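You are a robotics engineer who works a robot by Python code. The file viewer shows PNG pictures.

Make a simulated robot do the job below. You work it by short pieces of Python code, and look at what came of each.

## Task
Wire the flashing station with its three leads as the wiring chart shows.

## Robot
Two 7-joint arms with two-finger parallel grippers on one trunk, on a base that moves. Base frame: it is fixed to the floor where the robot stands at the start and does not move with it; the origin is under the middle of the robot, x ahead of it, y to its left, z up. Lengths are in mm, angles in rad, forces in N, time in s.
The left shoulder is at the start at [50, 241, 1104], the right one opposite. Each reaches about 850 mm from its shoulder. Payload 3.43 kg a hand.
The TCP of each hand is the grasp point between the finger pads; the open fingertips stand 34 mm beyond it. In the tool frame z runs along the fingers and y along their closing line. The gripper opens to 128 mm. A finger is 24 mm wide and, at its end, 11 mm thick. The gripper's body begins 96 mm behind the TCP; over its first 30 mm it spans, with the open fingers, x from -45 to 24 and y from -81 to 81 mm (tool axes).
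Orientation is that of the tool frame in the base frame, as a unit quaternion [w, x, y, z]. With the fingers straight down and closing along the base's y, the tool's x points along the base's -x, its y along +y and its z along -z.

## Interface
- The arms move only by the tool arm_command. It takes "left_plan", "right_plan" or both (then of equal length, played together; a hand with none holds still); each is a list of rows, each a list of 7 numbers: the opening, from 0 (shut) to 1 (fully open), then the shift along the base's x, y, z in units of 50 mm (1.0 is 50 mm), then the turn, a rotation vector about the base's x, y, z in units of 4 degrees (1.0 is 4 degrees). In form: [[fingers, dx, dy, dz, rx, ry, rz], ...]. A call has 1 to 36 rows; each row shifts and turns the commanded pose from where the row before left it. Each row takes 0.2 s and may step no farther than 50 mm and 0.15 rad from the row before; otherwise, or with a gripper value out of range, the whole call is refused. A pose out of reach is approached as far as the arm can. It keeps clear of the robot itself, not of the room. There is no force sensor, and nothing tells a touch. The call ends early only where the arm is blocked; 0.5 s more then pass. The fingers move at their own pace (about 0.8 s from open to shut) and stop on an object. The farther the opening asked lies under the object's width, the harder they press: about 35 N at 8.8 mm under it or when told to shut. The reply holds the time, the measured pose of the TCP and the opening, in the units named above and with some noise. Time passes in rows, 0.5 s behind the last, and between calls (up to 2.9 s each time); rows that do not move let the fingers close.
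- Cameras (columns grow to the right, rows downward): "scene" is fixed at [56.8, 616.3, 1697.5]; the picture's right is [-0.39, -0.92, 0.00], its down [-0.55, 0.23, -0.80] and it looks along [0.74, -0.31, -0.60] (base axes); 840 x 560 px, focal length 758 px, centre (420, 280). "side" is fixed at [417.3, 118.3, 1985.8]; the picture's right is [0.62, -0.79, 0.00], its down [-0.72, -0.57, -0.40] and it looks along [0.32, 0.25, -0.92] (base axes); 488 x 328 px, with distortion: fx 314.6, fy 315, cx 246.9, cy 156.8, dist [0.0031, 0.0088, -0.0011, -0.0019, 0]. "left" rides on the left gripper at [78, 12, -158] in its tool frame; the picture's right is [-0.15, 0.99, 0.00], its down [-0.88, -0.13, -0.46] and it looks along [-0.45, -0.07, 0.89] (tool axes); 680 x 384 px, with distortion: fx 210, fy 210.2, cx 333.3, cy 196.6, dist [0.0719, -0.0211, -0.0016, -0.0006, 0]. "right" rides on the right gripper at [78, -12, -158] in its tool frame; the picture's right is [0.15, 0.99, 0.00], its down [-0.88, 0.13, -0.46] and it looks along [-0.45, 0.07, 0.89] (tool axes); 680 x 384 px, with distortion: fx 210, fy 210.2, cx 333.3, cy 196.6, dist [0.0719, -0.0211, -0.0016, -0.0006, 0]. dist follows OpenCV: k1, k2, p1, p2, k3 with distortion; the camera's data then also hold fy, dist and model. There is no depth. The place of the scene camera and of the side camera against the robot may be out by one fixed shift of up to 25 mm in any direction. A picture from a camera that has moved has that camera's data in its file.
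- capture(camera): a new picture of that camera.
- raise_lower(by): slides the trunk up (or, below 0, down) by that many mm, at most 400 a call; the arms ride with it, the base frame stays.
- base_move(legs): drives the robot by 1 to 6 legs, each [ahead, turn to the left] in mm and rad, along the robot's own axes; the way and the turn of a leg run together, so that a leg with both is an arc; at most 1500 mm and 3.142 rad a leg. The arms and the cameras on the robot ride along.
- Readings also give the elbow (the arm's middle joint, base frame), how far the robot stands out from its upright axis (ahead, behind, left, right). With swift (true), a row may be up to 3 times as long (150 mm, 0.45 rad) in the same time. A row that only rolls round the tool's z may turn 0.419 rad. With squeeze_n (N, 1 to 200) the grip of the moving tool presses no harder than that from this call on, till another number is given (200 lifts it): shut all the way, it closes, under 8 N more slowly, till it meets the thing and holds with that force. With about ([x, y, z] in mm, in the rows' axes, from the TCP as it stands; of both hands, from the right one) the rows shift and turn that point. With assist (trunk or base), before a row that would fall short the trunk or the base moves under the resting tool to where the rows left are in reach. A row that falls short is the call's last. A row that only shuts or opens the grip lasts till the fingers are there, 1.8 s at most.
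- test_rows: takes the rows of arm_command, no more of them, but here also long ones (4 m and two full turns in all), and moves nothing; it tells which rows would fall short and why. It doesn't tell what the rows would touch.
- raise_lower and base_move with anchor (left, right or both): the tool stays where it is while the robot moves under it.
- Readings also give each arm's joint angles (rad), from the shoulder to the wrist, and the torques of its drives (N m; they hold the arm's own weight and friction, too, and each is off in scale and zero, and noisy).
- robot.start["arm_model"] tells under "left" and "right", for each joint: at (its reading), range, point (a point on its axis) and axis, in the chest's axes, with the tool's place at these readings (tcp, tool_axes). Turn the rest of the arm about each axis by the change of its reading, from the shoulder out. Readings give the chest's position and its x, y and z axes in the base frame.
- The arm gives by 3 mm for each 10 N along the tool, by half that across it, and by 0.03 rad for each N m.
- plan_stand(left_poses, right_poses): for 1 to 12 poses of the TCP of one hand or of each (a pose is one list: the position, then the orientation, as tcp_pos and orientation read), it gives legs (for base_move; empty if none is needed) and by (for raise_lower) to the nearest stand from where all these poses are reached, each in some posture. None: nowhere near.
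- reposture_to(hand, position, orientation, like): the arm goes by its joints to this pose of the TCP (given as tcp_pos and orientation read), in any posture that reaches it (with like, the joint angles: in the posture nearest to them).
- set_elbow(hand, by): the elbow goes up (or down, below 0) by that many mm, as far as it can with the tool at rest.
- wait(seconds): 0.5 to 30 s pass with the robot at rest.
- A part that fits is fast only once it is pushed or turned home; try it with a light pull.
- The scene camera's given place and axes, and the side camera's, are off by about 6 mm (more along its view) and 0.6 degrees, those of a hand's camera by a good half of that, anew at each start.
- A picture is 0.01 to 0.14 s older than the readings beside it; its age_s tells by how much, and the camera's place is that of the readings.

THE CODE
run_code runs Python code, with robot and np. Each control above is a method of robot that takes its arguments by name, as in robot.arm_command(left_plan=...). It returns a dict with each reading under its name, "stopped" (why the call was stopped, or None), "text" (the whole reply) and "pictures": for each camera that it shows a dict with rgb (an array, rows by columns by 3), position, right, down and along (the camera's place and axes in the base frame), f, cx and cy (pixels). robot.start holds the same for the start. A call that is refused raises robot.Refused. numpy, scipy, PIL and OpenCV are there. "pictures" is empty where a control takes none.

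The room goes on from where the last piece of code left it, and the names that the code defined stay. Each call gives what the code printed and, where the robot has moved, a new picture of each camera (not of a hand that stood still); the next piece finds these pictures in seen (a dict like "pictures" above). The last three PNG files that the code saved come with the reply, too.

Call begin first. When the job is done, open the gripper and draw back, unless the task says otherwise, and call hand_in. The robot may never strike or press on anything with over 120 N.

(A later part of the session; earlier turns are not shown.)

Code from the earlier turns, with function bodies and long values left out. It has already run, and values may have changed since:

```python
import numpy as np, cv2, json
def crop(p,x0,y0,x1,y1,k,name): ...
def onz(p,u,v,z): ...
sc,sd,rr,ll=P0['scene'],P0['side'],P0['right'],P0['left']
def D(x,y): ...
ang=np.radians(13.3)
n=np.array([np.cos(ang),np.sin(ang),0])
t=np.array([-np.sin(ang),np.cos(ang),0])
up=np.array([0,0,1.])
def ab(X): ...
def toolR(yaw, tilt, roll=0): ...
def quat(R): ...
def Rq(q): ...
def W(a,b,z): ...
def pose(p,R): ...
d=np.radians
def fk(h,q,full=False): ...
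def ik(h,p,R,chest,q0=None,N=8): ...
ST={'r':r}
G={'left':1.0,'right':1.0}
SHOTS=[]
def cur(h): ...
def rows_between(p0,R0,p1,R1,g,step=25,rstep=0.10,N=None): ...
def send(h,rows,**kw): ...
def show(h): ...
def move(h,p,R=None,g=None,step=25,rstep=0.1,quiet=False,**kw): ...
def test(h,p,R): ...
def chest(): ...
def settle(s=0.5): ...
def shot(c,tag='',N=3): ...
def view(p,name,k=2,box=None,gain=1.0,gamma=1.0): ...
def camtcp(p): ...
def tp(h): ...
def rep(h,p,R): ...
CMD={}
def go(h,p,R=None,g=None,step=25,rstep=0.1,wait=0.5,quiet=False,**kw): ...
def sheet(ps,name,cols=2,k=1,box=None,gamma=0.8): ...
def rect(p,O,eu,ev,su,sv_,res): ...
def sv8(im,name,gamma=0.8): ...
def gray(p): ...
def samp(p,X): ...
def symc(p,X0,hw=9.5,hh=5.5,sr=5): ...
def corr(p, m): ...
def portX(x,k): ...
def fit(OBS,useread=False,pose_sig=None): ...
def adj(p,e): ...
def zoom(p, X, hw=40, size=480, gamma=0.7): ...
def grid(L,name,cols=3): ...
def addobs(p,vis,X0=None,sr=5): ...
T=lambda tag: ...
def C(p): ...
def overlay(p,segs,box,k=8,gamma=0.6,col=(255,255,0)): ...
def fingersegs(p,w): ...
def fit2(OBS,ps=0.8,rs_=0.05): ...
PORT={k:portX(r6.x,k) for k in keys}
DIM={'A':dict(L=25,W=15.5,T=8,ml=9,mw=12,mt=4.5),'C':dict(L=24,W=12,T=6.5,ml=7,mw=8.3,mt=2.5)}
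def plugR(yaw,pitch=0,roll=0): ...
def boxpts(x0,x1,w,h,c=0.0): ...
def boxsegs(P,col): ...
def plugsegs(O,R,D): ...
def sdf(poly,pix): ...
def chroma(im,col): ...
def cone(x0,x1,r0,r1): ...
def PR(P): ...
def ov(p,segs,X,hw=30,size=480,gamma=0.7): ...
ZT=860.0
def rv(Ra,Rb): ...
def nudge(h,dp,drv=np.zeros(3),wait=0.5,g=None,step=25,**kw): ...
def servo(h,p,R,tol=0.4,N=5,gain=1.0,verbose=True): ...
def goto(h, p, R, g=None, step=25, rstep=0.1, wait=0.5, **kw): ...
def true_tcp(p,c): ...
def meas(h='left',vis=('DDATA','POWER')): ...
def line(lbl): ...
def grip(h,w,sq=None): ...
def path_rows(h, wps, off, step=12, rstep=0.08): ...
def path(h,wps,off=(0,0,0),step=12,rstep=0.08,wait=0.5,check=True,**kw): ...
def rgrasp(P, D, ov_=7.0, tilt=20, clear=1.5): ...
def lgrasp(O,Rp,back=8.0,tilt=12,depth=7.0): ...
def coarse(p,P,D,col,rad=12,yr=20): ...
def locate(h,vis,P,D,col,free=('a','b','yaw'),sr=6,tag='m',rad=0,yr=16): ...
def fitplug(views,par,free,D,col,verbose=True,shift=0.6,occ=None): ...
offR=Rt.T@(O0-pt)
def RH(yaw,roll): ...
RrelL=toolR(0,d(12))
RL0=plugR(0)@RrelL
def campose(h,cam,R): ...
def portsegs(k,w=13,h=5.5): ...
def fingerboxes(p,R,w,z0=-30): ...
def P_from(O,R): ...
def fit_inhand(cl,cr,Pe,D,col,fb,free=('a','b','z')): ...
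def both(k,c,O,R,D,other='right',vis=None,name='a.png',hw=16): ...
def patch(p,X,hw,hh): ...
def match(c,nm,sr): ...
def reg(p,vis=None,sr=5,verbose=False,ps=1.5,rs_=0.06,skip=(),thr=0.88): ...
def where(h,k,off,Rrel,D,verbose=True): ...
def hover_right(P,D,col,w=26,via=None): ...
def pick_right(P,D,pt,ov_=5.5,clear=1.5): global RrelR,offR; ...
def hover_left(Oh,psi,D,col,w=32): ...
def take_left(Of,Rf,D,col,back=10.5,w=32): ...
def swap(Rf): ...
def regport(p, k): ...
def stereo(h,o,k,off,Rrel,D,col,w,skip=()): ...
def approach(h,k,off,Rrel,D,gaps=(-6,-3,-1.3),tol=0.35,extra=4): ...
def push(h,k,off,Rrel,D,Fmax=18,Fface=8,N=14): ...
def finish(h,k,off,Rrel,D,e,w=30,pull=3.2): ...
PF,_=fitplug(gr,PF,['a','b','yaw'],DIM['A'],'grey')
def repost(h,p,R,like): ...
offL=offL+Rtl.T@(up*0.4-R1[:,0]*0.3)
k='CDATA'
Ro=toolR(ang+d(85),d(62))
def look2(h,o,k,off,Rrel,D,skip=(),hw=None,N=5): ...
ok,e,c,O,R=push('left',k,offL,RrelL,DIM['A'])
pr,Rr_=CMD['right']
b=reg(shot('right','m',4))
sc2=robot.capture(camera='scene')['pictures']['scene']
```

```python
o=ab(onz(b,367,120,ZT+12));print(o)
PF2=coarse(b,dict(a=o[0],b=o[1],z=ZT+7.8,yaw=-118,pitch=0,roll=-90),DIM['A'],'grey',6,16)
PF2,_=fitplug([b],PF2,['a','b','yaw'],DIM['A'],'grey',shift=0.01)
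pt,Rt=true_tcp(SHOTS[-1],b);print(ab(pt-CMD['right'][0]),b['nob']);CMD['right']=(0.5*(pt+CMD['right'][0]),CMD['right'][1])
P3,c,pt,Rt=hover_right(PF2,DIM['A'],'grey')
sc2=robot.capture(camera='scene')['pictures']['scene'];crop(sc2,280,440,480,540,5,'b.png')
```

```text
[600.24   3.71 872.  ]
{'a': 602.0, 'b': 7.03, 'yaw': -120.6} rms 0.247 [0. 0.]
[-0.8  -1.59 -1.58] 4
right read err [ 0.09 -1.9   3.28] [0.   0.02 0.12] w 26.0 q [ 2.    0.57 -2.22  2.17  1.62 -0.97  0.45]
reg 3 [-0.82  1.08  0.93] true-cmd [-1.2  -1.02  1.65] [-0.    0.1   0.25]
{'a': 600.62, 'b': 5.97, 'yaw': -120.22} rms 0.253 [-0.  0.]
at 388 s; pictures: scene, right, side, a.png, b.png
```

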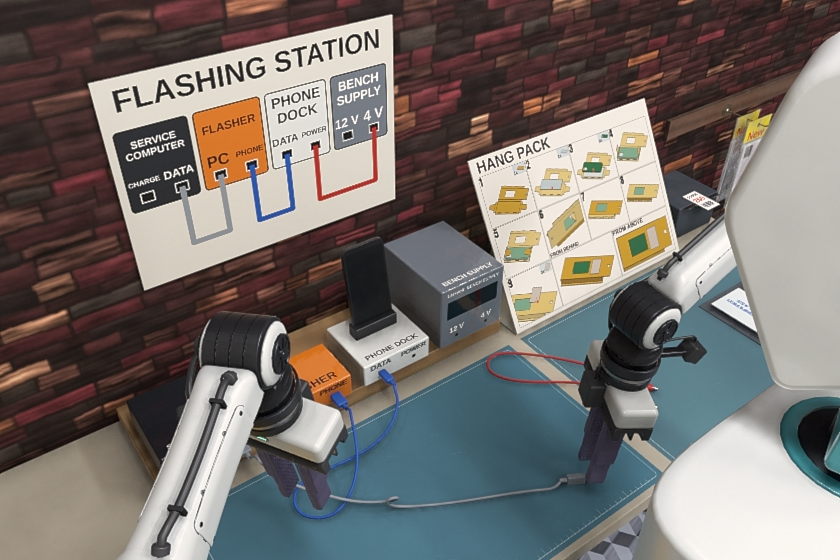

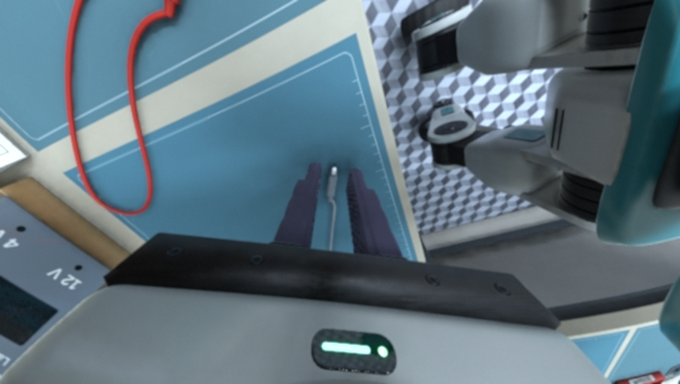

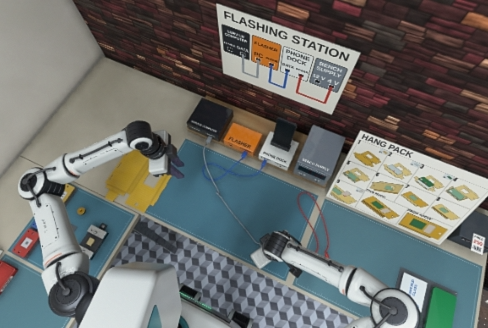

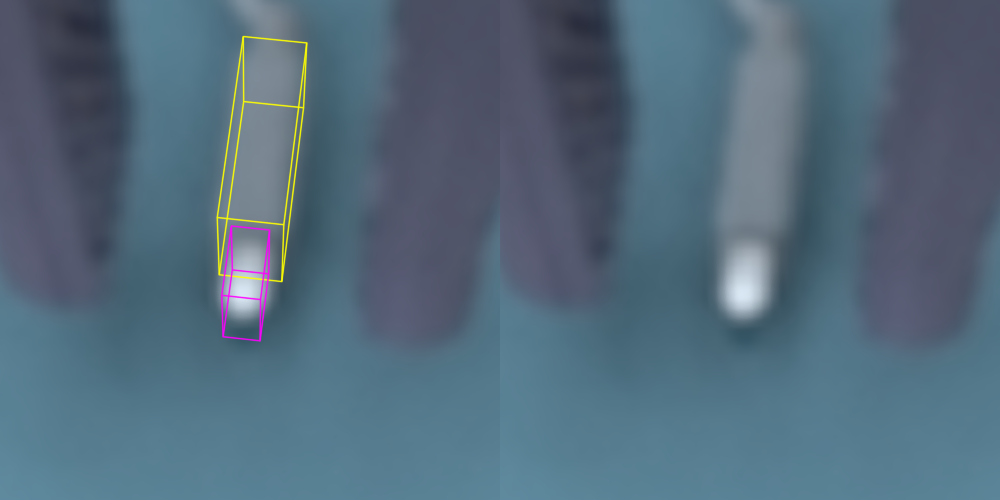

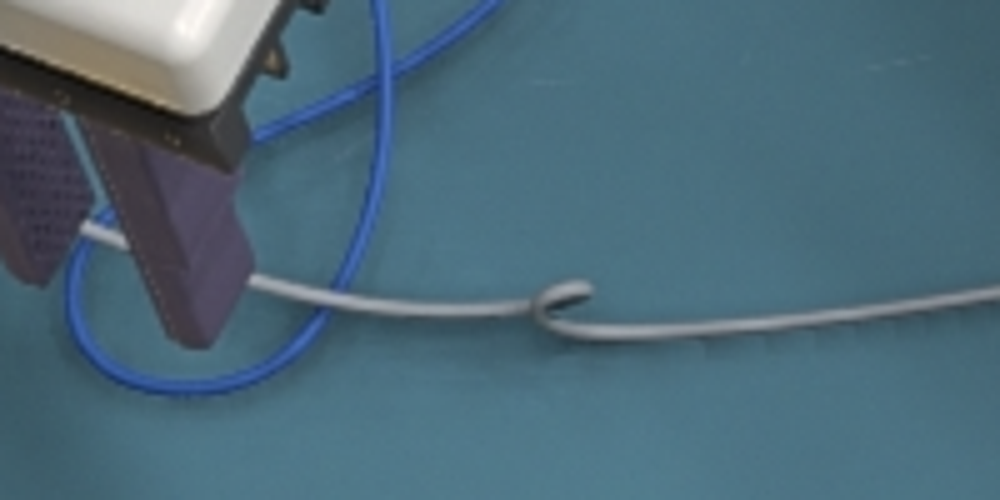

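```python
O_,R_=PR(P3);P4=dict(P3,a=P3['a']+1.5*np.cos(d(P3['yaw'])),b=P3['b']+1.5*np.sin(d(P3['yaw'])))
CMD['right']=(pt-up*0.5,Rt)
O0,RR,c=pick_right(P4,DIM['A'],CMD['right'][0],ov_=6.0)
if 5.5<ST['r']['right_gripper_width']<8.5:
    Oh=W(755,140,970)
    path('right',[(O0+up*15+t*10+n*5,RR),(W(660,75,940),RH(-105,-85)),(W(725,125,965),RH(-85,-60))],off=offR,step=15)
    path('right',[(Oh,RH(-65,0))],off=offR,step=15);show('right')
    _,cr,ptr,Rtr=locate('right',1,None,None,None);CMD['right']=(ptr,Rtr)
    Of,Rf,edge=hover_left(ptr+Rtr@offR,-65,DIM['A'],'grey',w=34)
```

```text
right read err [ 1.54 -1.66  0.08] [ 0.    0.02 -0.26] w 26.0 q [ 1.9   0.59 -2.19  2.16  1.52 -0.98  0.48]
reg 2 [-0.37  0.53 -0.64] true-cmd [ 0.52 -0.56 -0.67] [-0.04  0.09 -0.12]
right width 6.9
offR [-6.34  0.   28.59]
right read err [ 0.81 -3.05  1.21] [ 0.19  0.2  -0.51] w 6.9 q [ 2.02  0.26 -2.07  1.97  1.27 -1.    0.16]
right read err [ 1.93 -0.16  0.9 ] [0.2  0.27 0.06] w 6.9 q [ 1.36  0.47 -2.21  2.01 -0.72 -1.3   0.57]
right ab [735.34 120.05 970.9 ] w 6.9 q [ 1.36  0.47 -2.21  2.01 -0.72 -1.3   0.57] elb [ 564.15 -250.3  1136.9 ] t 399.1
reg 7 [-0.15  0.67  2.72] true-cmd [ 0.63 -0.19  0.73] [0.03 0.33 0.03]
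left read err [-2.04  3.75 -1.13] [-0.02  0.26 -0.32] w 33.9 q [ 1.49  0.45 -1.3   1.59  1.51 -1.6  -0.02]
reg 8 [ 0.79 -0.14  0.33] true-cmd [-2.75  3.65 -0.04] [-0.13  0.23 -0.39]
reg 7 [-0.31  0.56  2.7 ] true-cmd [-0.24  0.   -0.2 ] [ 0.02  0.03 -0.  ]
{'a': 755.3861103950769, 'b': 139.82457765359908, 'z': 970.4129561808052, 'yaw': -64.97488788339665, 'pitch': -0.1968752453259887, 'roll': -0.298104490069439}
{'a': 755.28, 'b': 141.78, 'yaw': -64.16} rms 0.407 [0. 0.]
right finger edge behind front [4.3, 3.4, 2.6, 1.5]
at 402 s; pictures: scene, right, left, side, a.png
```

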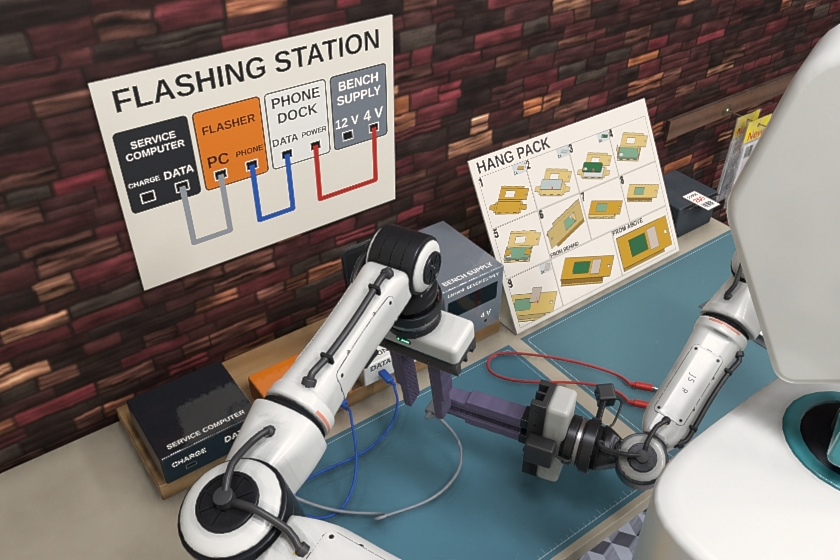

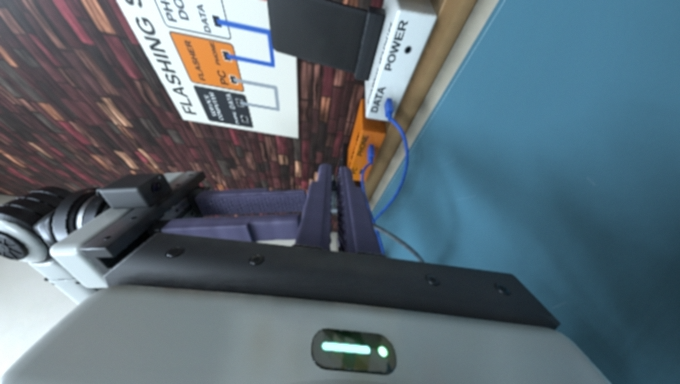

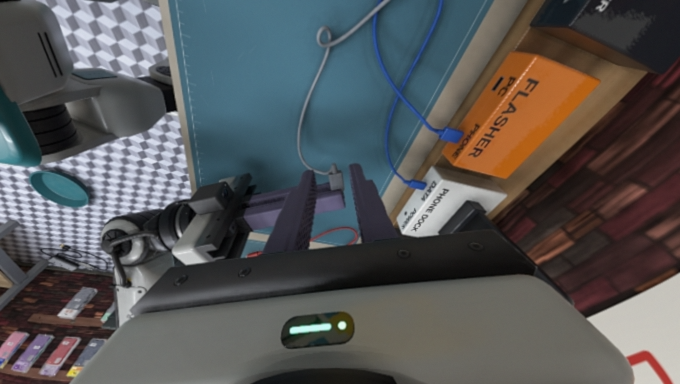

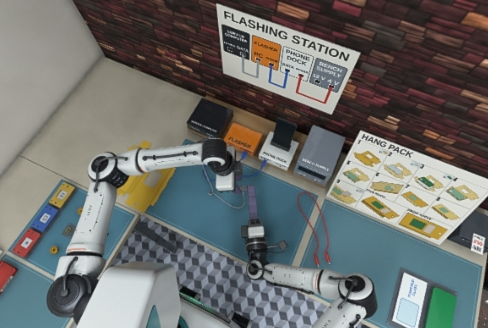

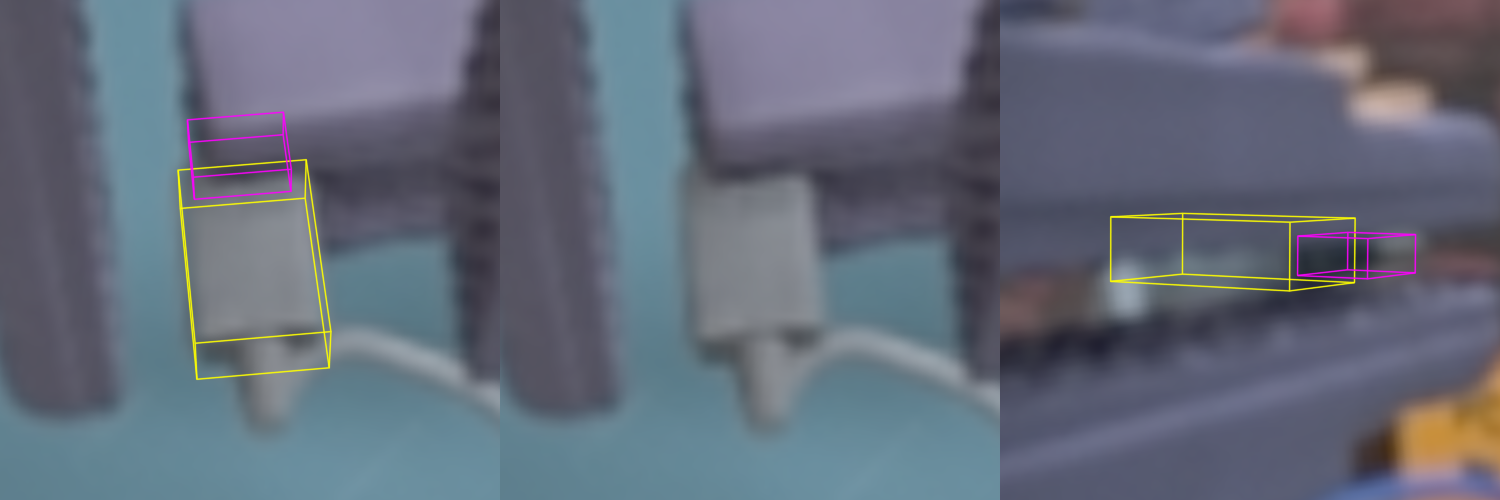

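```python
offL,Og,Rg_,cl0=take_left(Of,Rf,DIM['A'],'grey',back=7.5,w=30)
sc2=robot.capture(camera='scene')['pictures']['scene'];crop(sc2,380,360,500,480,5,'b.png')
sg=plugsegs(Og,Rg_,DIM['A']);grid([ov(cl0,sg,Og-Rg_[:,0]*15,35,600),zoom(cl0,Og-Rg_[:,0]*15,35,600)],'a.png',2)
```

```text
left read err [ 0.18  0.6  -1.01] [ 0.03 -0.21 -0.06] w 33.9 q [ 1.44  0.41 -1.33  1.55  1.45 -1.54 -0.02]
reg 8 [ 0.47 -0.14 -0.22] true-cmd [-0.98  0.22 -0.11] [-0.19 -0.19 -0.06]
reg 7 [-0.19  0.58  2.67] true-cmd [-0.11  0.02 -0.22] [ 0.03  0.02 -0.01]
{'a': 755.42, 'b': 140.77} rms 0.295 [ 0. -0.]
plug in left tool [-20.78   0.47  28.87]
at 404 s; pictures: scene, left, side, b.png, a.png
```

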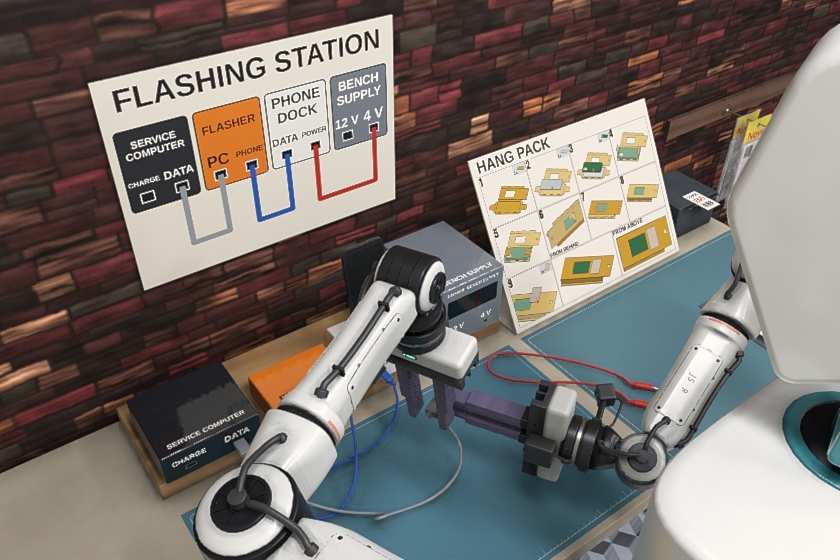

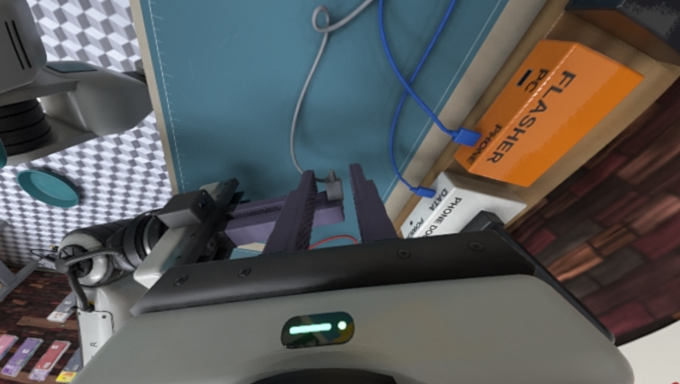

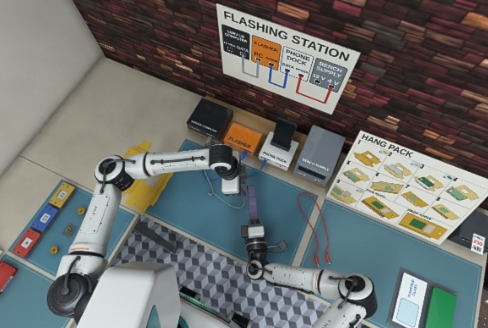

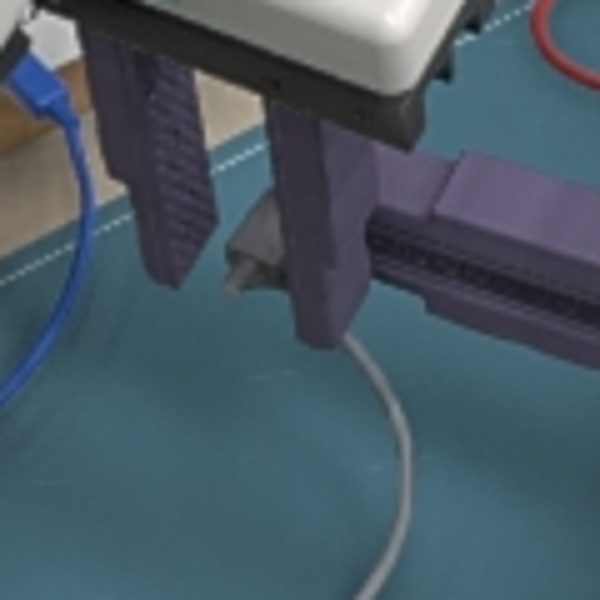

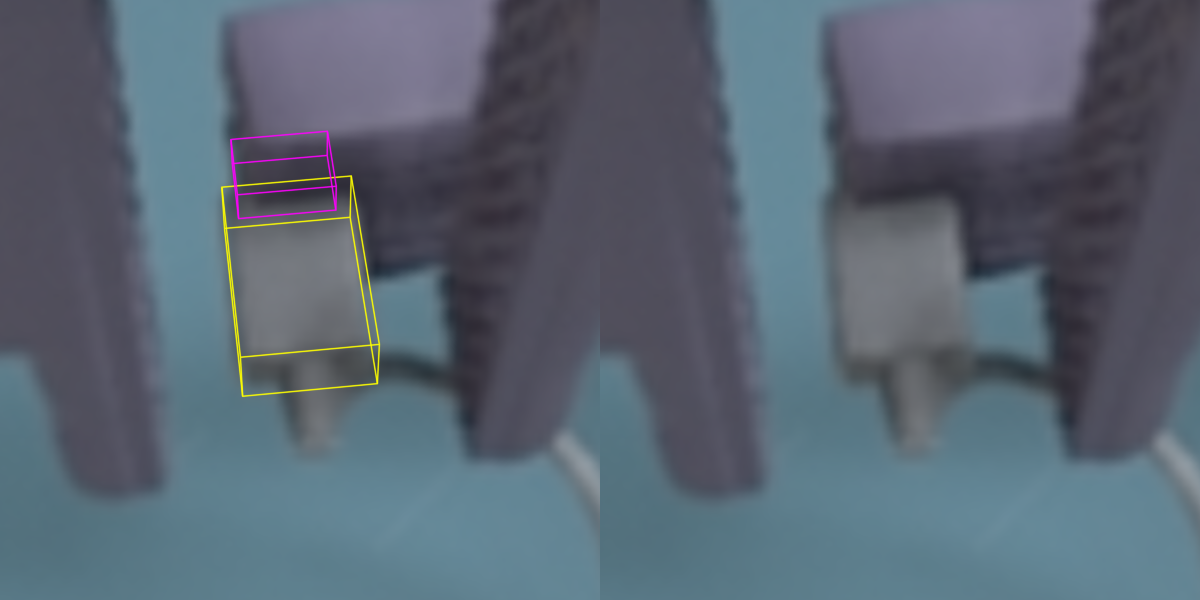

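```python
grip('left',0,15)
if abs(ST['r']['left_gripper_width']-15.2)<0.7:
    swap(Rf)
    _,cl,ptl,Rtl=locate('left',1,None,None,None);_,cr,ptr,Rtr=locate('right',1,None,None,None)
    offL=np.array([-21.0,0.22,28.4]);O1=ptl+Rtl@offL;R1=Rtl@RrelL.T;print(offL)
    sg=plugsegs(O1,R1,DIM['A'])
    grid([ov(x,sg,O1-R1[:,0]*5,22,600) for x in(cl,cr)]+[zoom(x,O1-R1[:,0]*5,22,600) for x in(cl,cr)],'a.png',2)
```

```text
left width 15.4
left width 15.4
right width 29.7
left width 14.8
right read err [ 2.41 -0.43 -1.22] [0.09 0.18 0.21] w 29.7 q [ 1.29  0.55 -2.18  2.07 -0.79 -1.29  0.52]
right width 69.6
reg 8 [ 0.48 -0.07 -0.22] true-cmd [-0.79  0.21  0.23] [-0.15 -0.21 -0.01]
reg 9 [-0.38  0.09  1.92] true-cmd [ 0.91  0.57 -0.41] [ 0.   -0.03 -0.02]
[-21.     0.22  28.4 ]
at 413 s; pictures: scene, right, left, side, a.png
```

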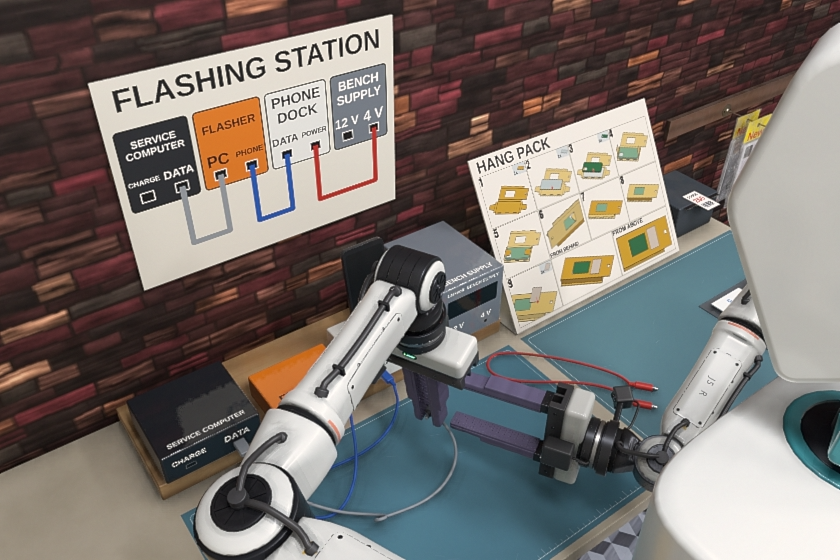

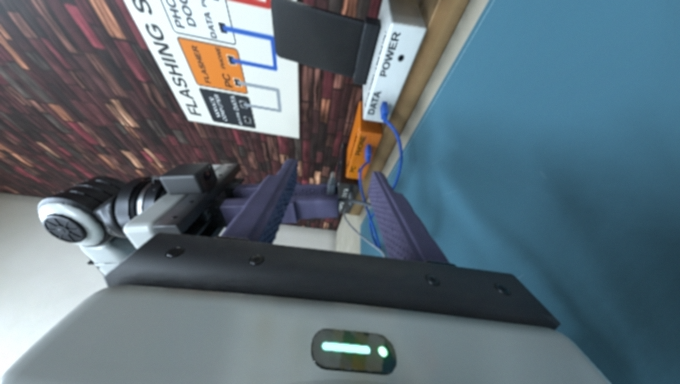

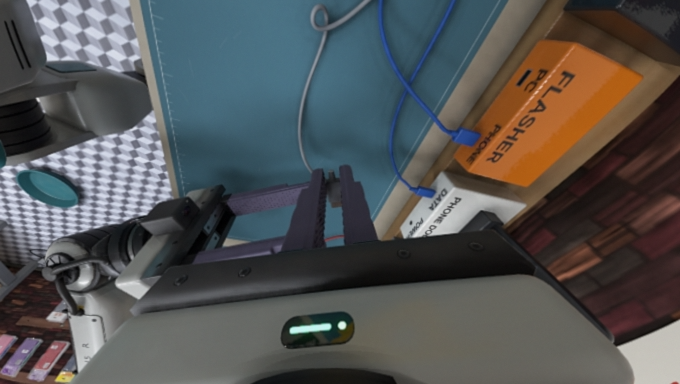

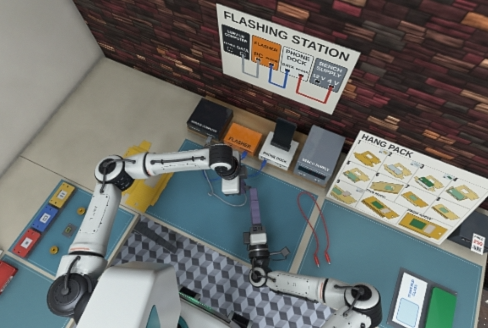

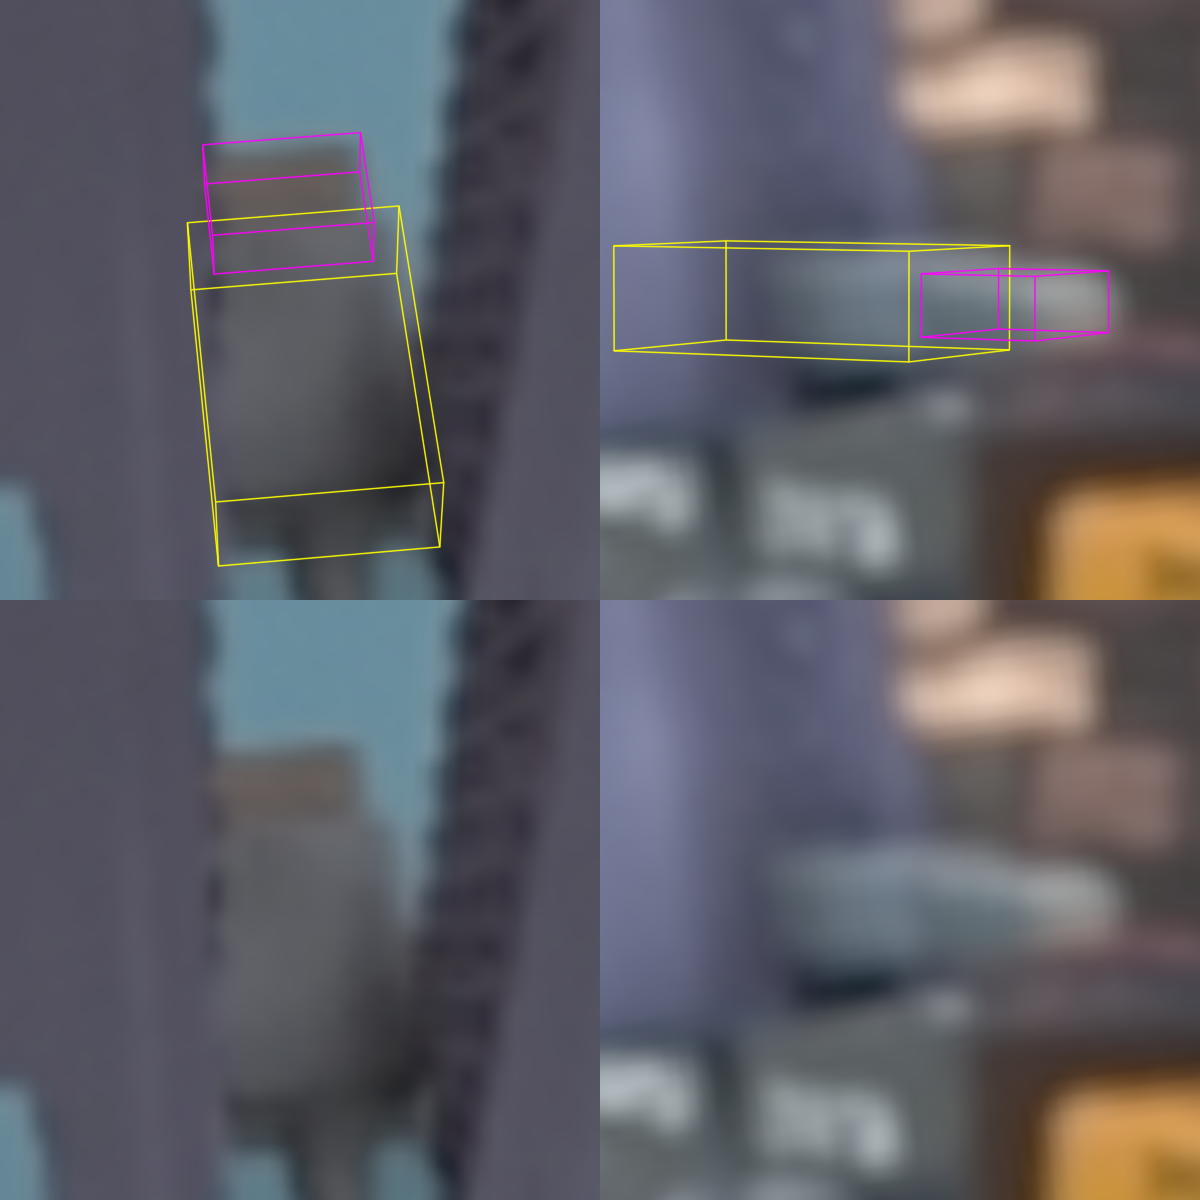

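```python
offL=offL+Rtl.T@(-up*0.3-R1[:,0]*0.3);CMD['right']=(ptr,CMD['right'][1])
pr,Rr_=CMD['right']
path('right',[(pr-Rr_[:,2]*35+up*20-t*50,Rr_)],step=15)
G['right']=0.1
path('right',[(W(690,20,1000),toolR(ang+d(60),d(55)))],step=20,rstep=0.1)
k='PC'
path('left',[(W(790,220,970),plugR(d(-10))@RrelL),(W(830,283,950),RL0),(PORT[k]-n*40+up*12,RL0),(PORT[k]-n*22,RL0)],off=offL,step=12)
Ro=toolR(ang+d(85),d(62));po=campose('right',W(780,PORT[k]@t-175,965),Ro);print(ab(po))
sc2=robot.capture(camera='scene')['pictures']['scene'];crop(sc2,220,360,480,560,4,'b.png')
```

```text
right read err [-0.33 -2.03  0.03] [0.09 0.18 0.21] w 69.6 q [ 1.26  0.87 -2.15  2.29 -0.94 -1.17  0.47]
right read err [-0.83 -0.93  1.5 ] [ 0.26 -0.23 -0.36] w 13.4 q [ 2.1   0.98 -2.44  2.21  1.01 -0.12  0.59]
left read err [ 2.73  2.09 -2.75] [0.19 0.23 0.  ] w 14.8 q [ 1.36  0.42 -1.35  1.19  1.2  -1.47  0.73]
[783.4  284.41 959.69]
at 425 s; pictures: scene, right, left, side, b.png
```

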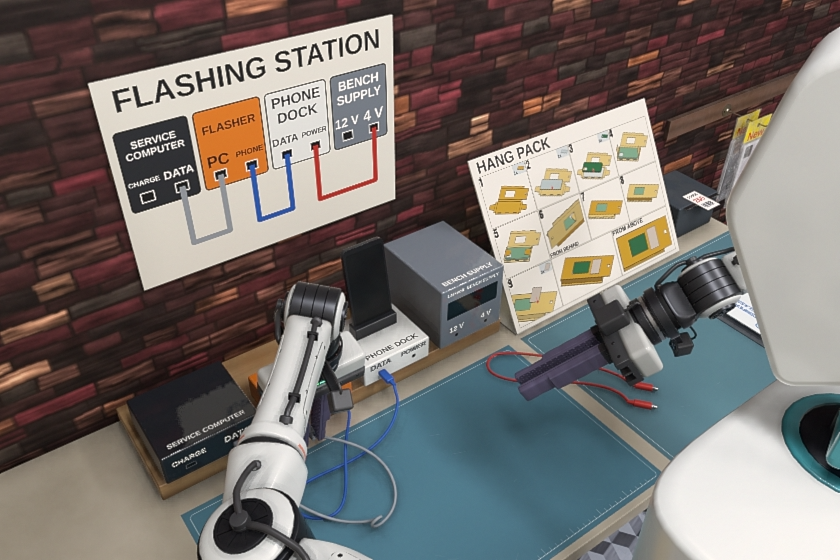

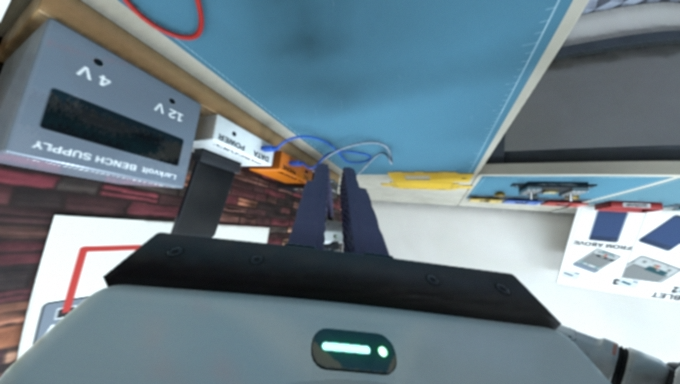

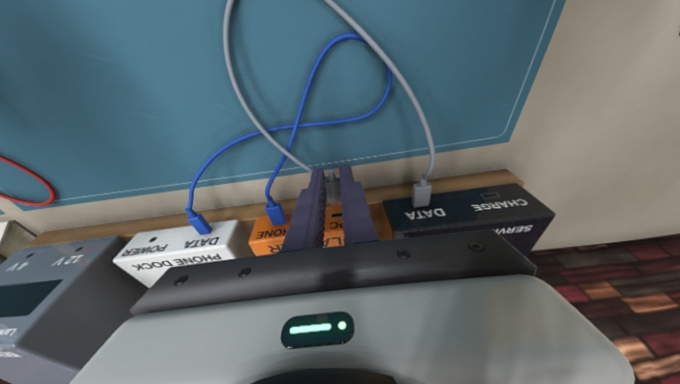

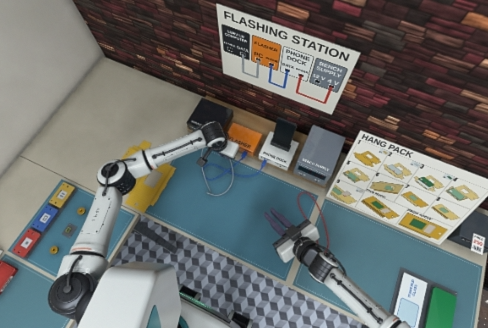

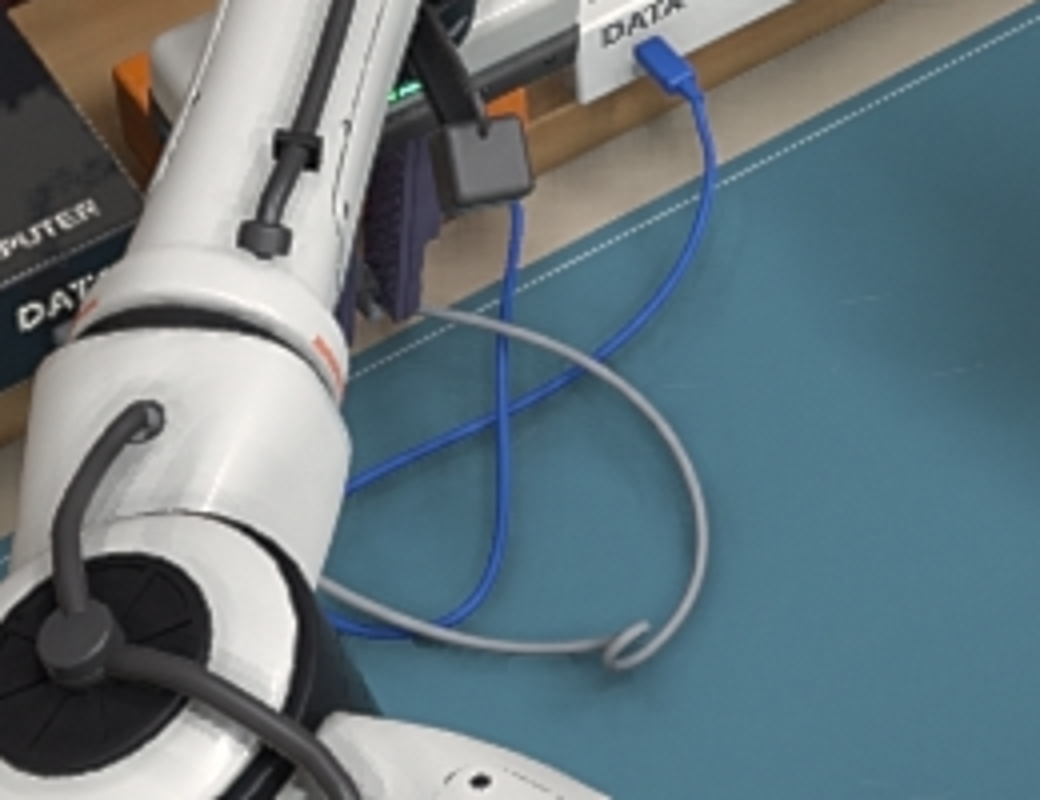

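```python
path('right',[(po-t*70+up*25-n*20,Ro),(po,Ro)],step=15,rstep=0.1)
e,c,O,R=approach('left',k,offL,RrelL,DIM['A'],gaps=(-7,-4,-2.5),extra=2)
c,c2,pt,Rt=look2('left','right',k,offL,RrelL,DIM['A'],skip=(k,))
```

```text
right read err [-0.34 -0.74  0.71] [ 0.01 -0.16 -0.64] w 13.4 q [ 1.71  0.03 -2.32  1.17  0.59  0.47  1.19]
tip-port [-11.29   1.61  -1.15] ypr [-0.05 -0.16  0.25] n 7 lag [ 1.77  1.54 -1.05] tq [17.14  0.25  5.28  1.32 -0.25  0.18 -0.05]
tip-port [-6.15 -0.79  0.89] ypr [-0.07 -0.04  0.21] n 7 lag [2.57 0.46 0.  ] tq [17.24  0.08  5.04  1.42 -0.25  0.24 -0.02]
tip-port [-3.27 -0.47  0.68] ypr [-0.06 -0.17  0.2 ] n 7 lag [3.35 0.14 0.57] tq [17.57  0.18  5.1   1.35 -0.24  0.24 -0.06]
tip-port [-2.73  0.41 -0.42] ypr [-0.05 -0.14  0.22] n 7 lag [3.1  0.63 0.  ] tq [17.49 -0.55  4.98  1.49 -0.24  0.24 -0.06]
tip-port [-2.73  0.33 -0.38] ypr [-0.05 -0.13  0.22] n 7 lag [ 2.99  0.8  -0.21] tq [17.38 -0.43  5.04  1.4  -0.22  0.21 -0.03]
tip-port [-3.31 -0.43  0.72] ypr [-0.04 -0.18  0.21] n 7 lag [2.31 0.24 0.7 ] tq [17.45 -0.14  4.88  1.49 -0.26  0.22 -0.05]
[('PHONE_0', 0.89, [-0.01, 0.02]), ('PHONE_1', 0.98, [0.01, -0.02])] [-1.15  1.49  0.57]
model tip-port [-3.31 -0.43  0.73] 7
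px/mm 21.170218739141255
at 435 s; pictures: scene, right, left, side, a.png
```

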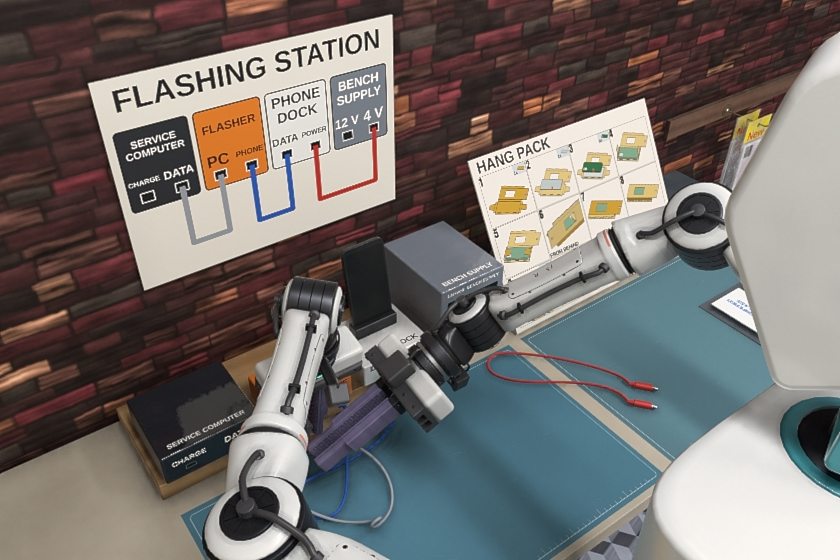

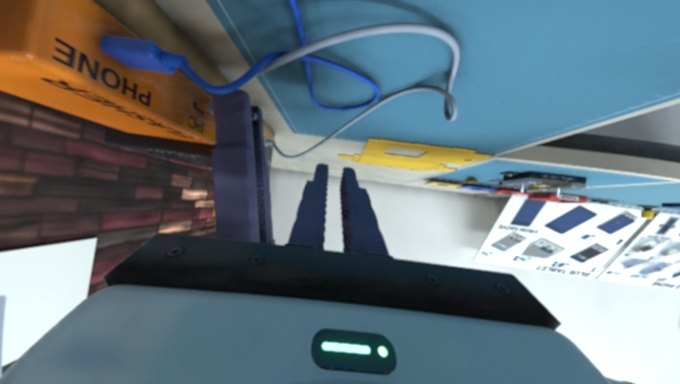

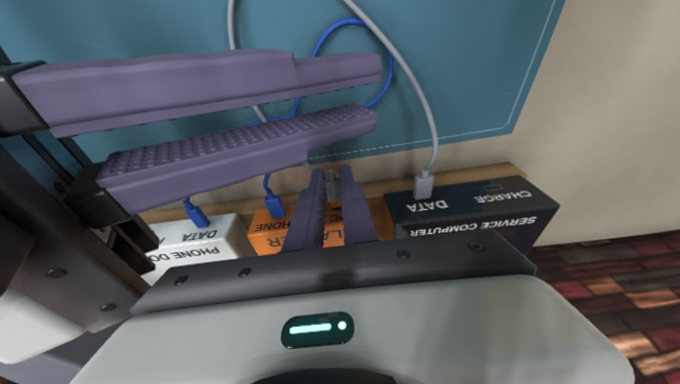

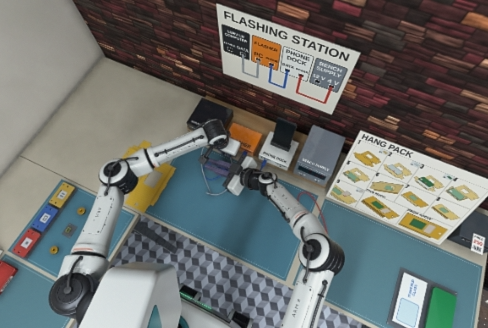

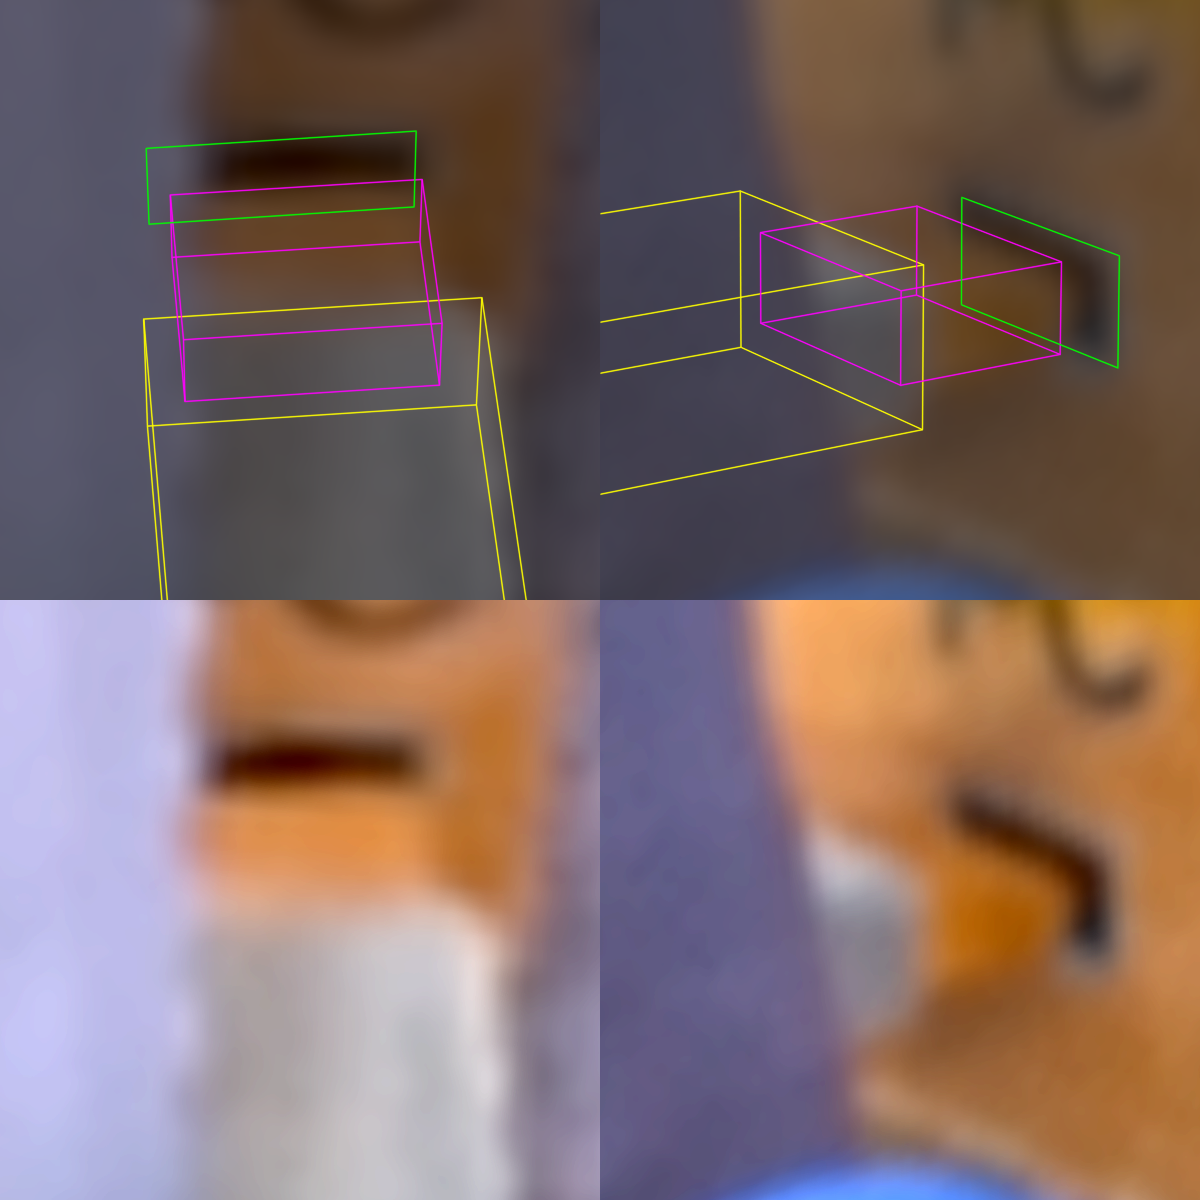

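```python
offL=offL+Rt.T@(-up*0.2)
e,c,O,R=approach('left',k,offL,RrelL,DIM['A'],gaps=(-1.3,),tol=0.45,extra=3)
ok,e,c,O,R=push('left',k,offL,RrelL,DIM['A']);print(ok)
if ok:
    finish('left',k,offL,RrelL,DIM['A'],e)
    pl=shot('left','m',4);cl=reg(pl,skip=(k,));b=reg(shot('right','m',4),skip=(k,))
    grid([zoom(x,PORT[k]-n*12,28,600,gamma=0.55) for x in(cl,b)],'a.png',2)
else: look2('left','right',k,offL,RrelL,DIM['A'],skip=(k,))
```

```text
tip-port [-3.31 -0.43  0.52] ypr [-0.04 -0.18  0.21] n 7 lag [2.31 0.24 0.7 ] tq [17.45 -0.14  4.88  1.49 -0.26  0.22 -0.05]
tip-port [-1.51  0.43  0.15] ypr [-0.06  0.08  0.23] n 7 lag [2.   0.76 0.58] tq [16.61  0.14  4.46  1.32 -0.19  0.24 -0.01]
tip-port [-0.47  0.46  0.17] ypr [0.02 0.06 0.25] n 7 lag [1.04 0.72 0.61] tq [16.05 -1.5   4.54  1.4  -0.06  0.46 -0.05]
     F~0.9
tip-port [0.05 0.05 0.16] ypr [-0.11 -0.11  0.17] n 7 lag [-0.37  0.42  0.71] tq [16.73 -0.26  4.76  0.7  -0.49  0.55 -0.04]
     F~1.6
tip-port [0.93 0.16 0.17] ypr [-0.08  0.08  0.2 ] n 7 lag [-1.56  0.51  0.6 ] tq [16.33 -0.38  4.14  0.66 -0.55  0.8  -0.07]
     F~2.5
tip-port [ 2.04 -0.1   0.19] ypr [-0.05 -0.3   0.26] n 6 lag [-2.29  0.21  0.85] tq [17.74 -0.44  4.86  0.56 -0.83  1.42 -0.08]
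     F~5.0
tip-port [ 3.23 -0.22  0.18] ypr [-0.03 -0.59  0.31] n 6 lag [-2.99  0.05  1.02] tq [18.48 -0.45  5.04  0.38 -1.29  2.19 -0.07]
     F~8.3
tip-port [ 3.85 -0.22  0.14] ypr [-0.13 -0.56  0.25] n 7 lag [-4.38  0.13  0.96] tq [18.16  0.35  4.98 -0.1  -1.58  2.45 -0.05]
     F~9.7
tip-port [ 7.01 -0.33  0.14] ypr [-0.15 -0.46  0.18] n 6 lag [-3.26  0.07  0.9 ] tq [17.49  0.26  4.29 -0.12 -1.31  1.69 -0.05]
     F~6.8
tip-port [ 7.76 -0.2   0.14] ypr [-0.28 -0.62  0.09] n 6 lag [-4.44  0.31  1.  ] tq [18.68  0.43  4.74 -0.59 -1.59  1.91 -0.04]
     F~8.1
tip-port [ 7.81 -0.28  0.13] ypr [-0.2  -0.83  0.13] n 6 lag [-6.3   0.17  1.12] tq [19.41  1.32  4.76 -0.7  -2.08  2.5  -0.02]
     F~10.9
tip-port [ 7.85 -0.25  0.06] ypr [-0.22 -1.26  0.15] n 7 lag [-8.08  0.2   1.31] tq [20.94  1.46  5.28 -1.41 -2.92  3.75 -0.07]
     F~16.5
True
tip-port [ 7.86 -0.25  0.06] ypr [-0.22 -1.26  0.15] n 7 lag [-8.08  0.2   1.31] tq [20.94  1.46  5.28 -1.41 -2.92  3.75 -0.07]
tip-port [ 7.79 -0.16  0.22] ypr [-0.16  0.3   0.07] n 7 lag [2.48 0.29 0.52] tq [15.2   0.12  3.74  1.42  0.27 -0.89 -0.01]
pulled out by 0.06
tip-port [ 7.81 -0.28  0.12] ypr [-0.2  -0.58  0.16] n 6 lag [-4.12  0.16  0.95] tq [17.88  1.35  4.13 -0.4  -1.69  1.83 -0.04]
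tip-port [ 7.8  -0.26  0.18] ypr [-0.21 -0.09  0.1 ] n 6 lag [-0.71  0.21  0.72] tq [15.93  1.11  3.72  0.23 -0.82  0.16 -0.02]
left width 29.8
at 457 s; pictures: scene, left, side, a.png
```

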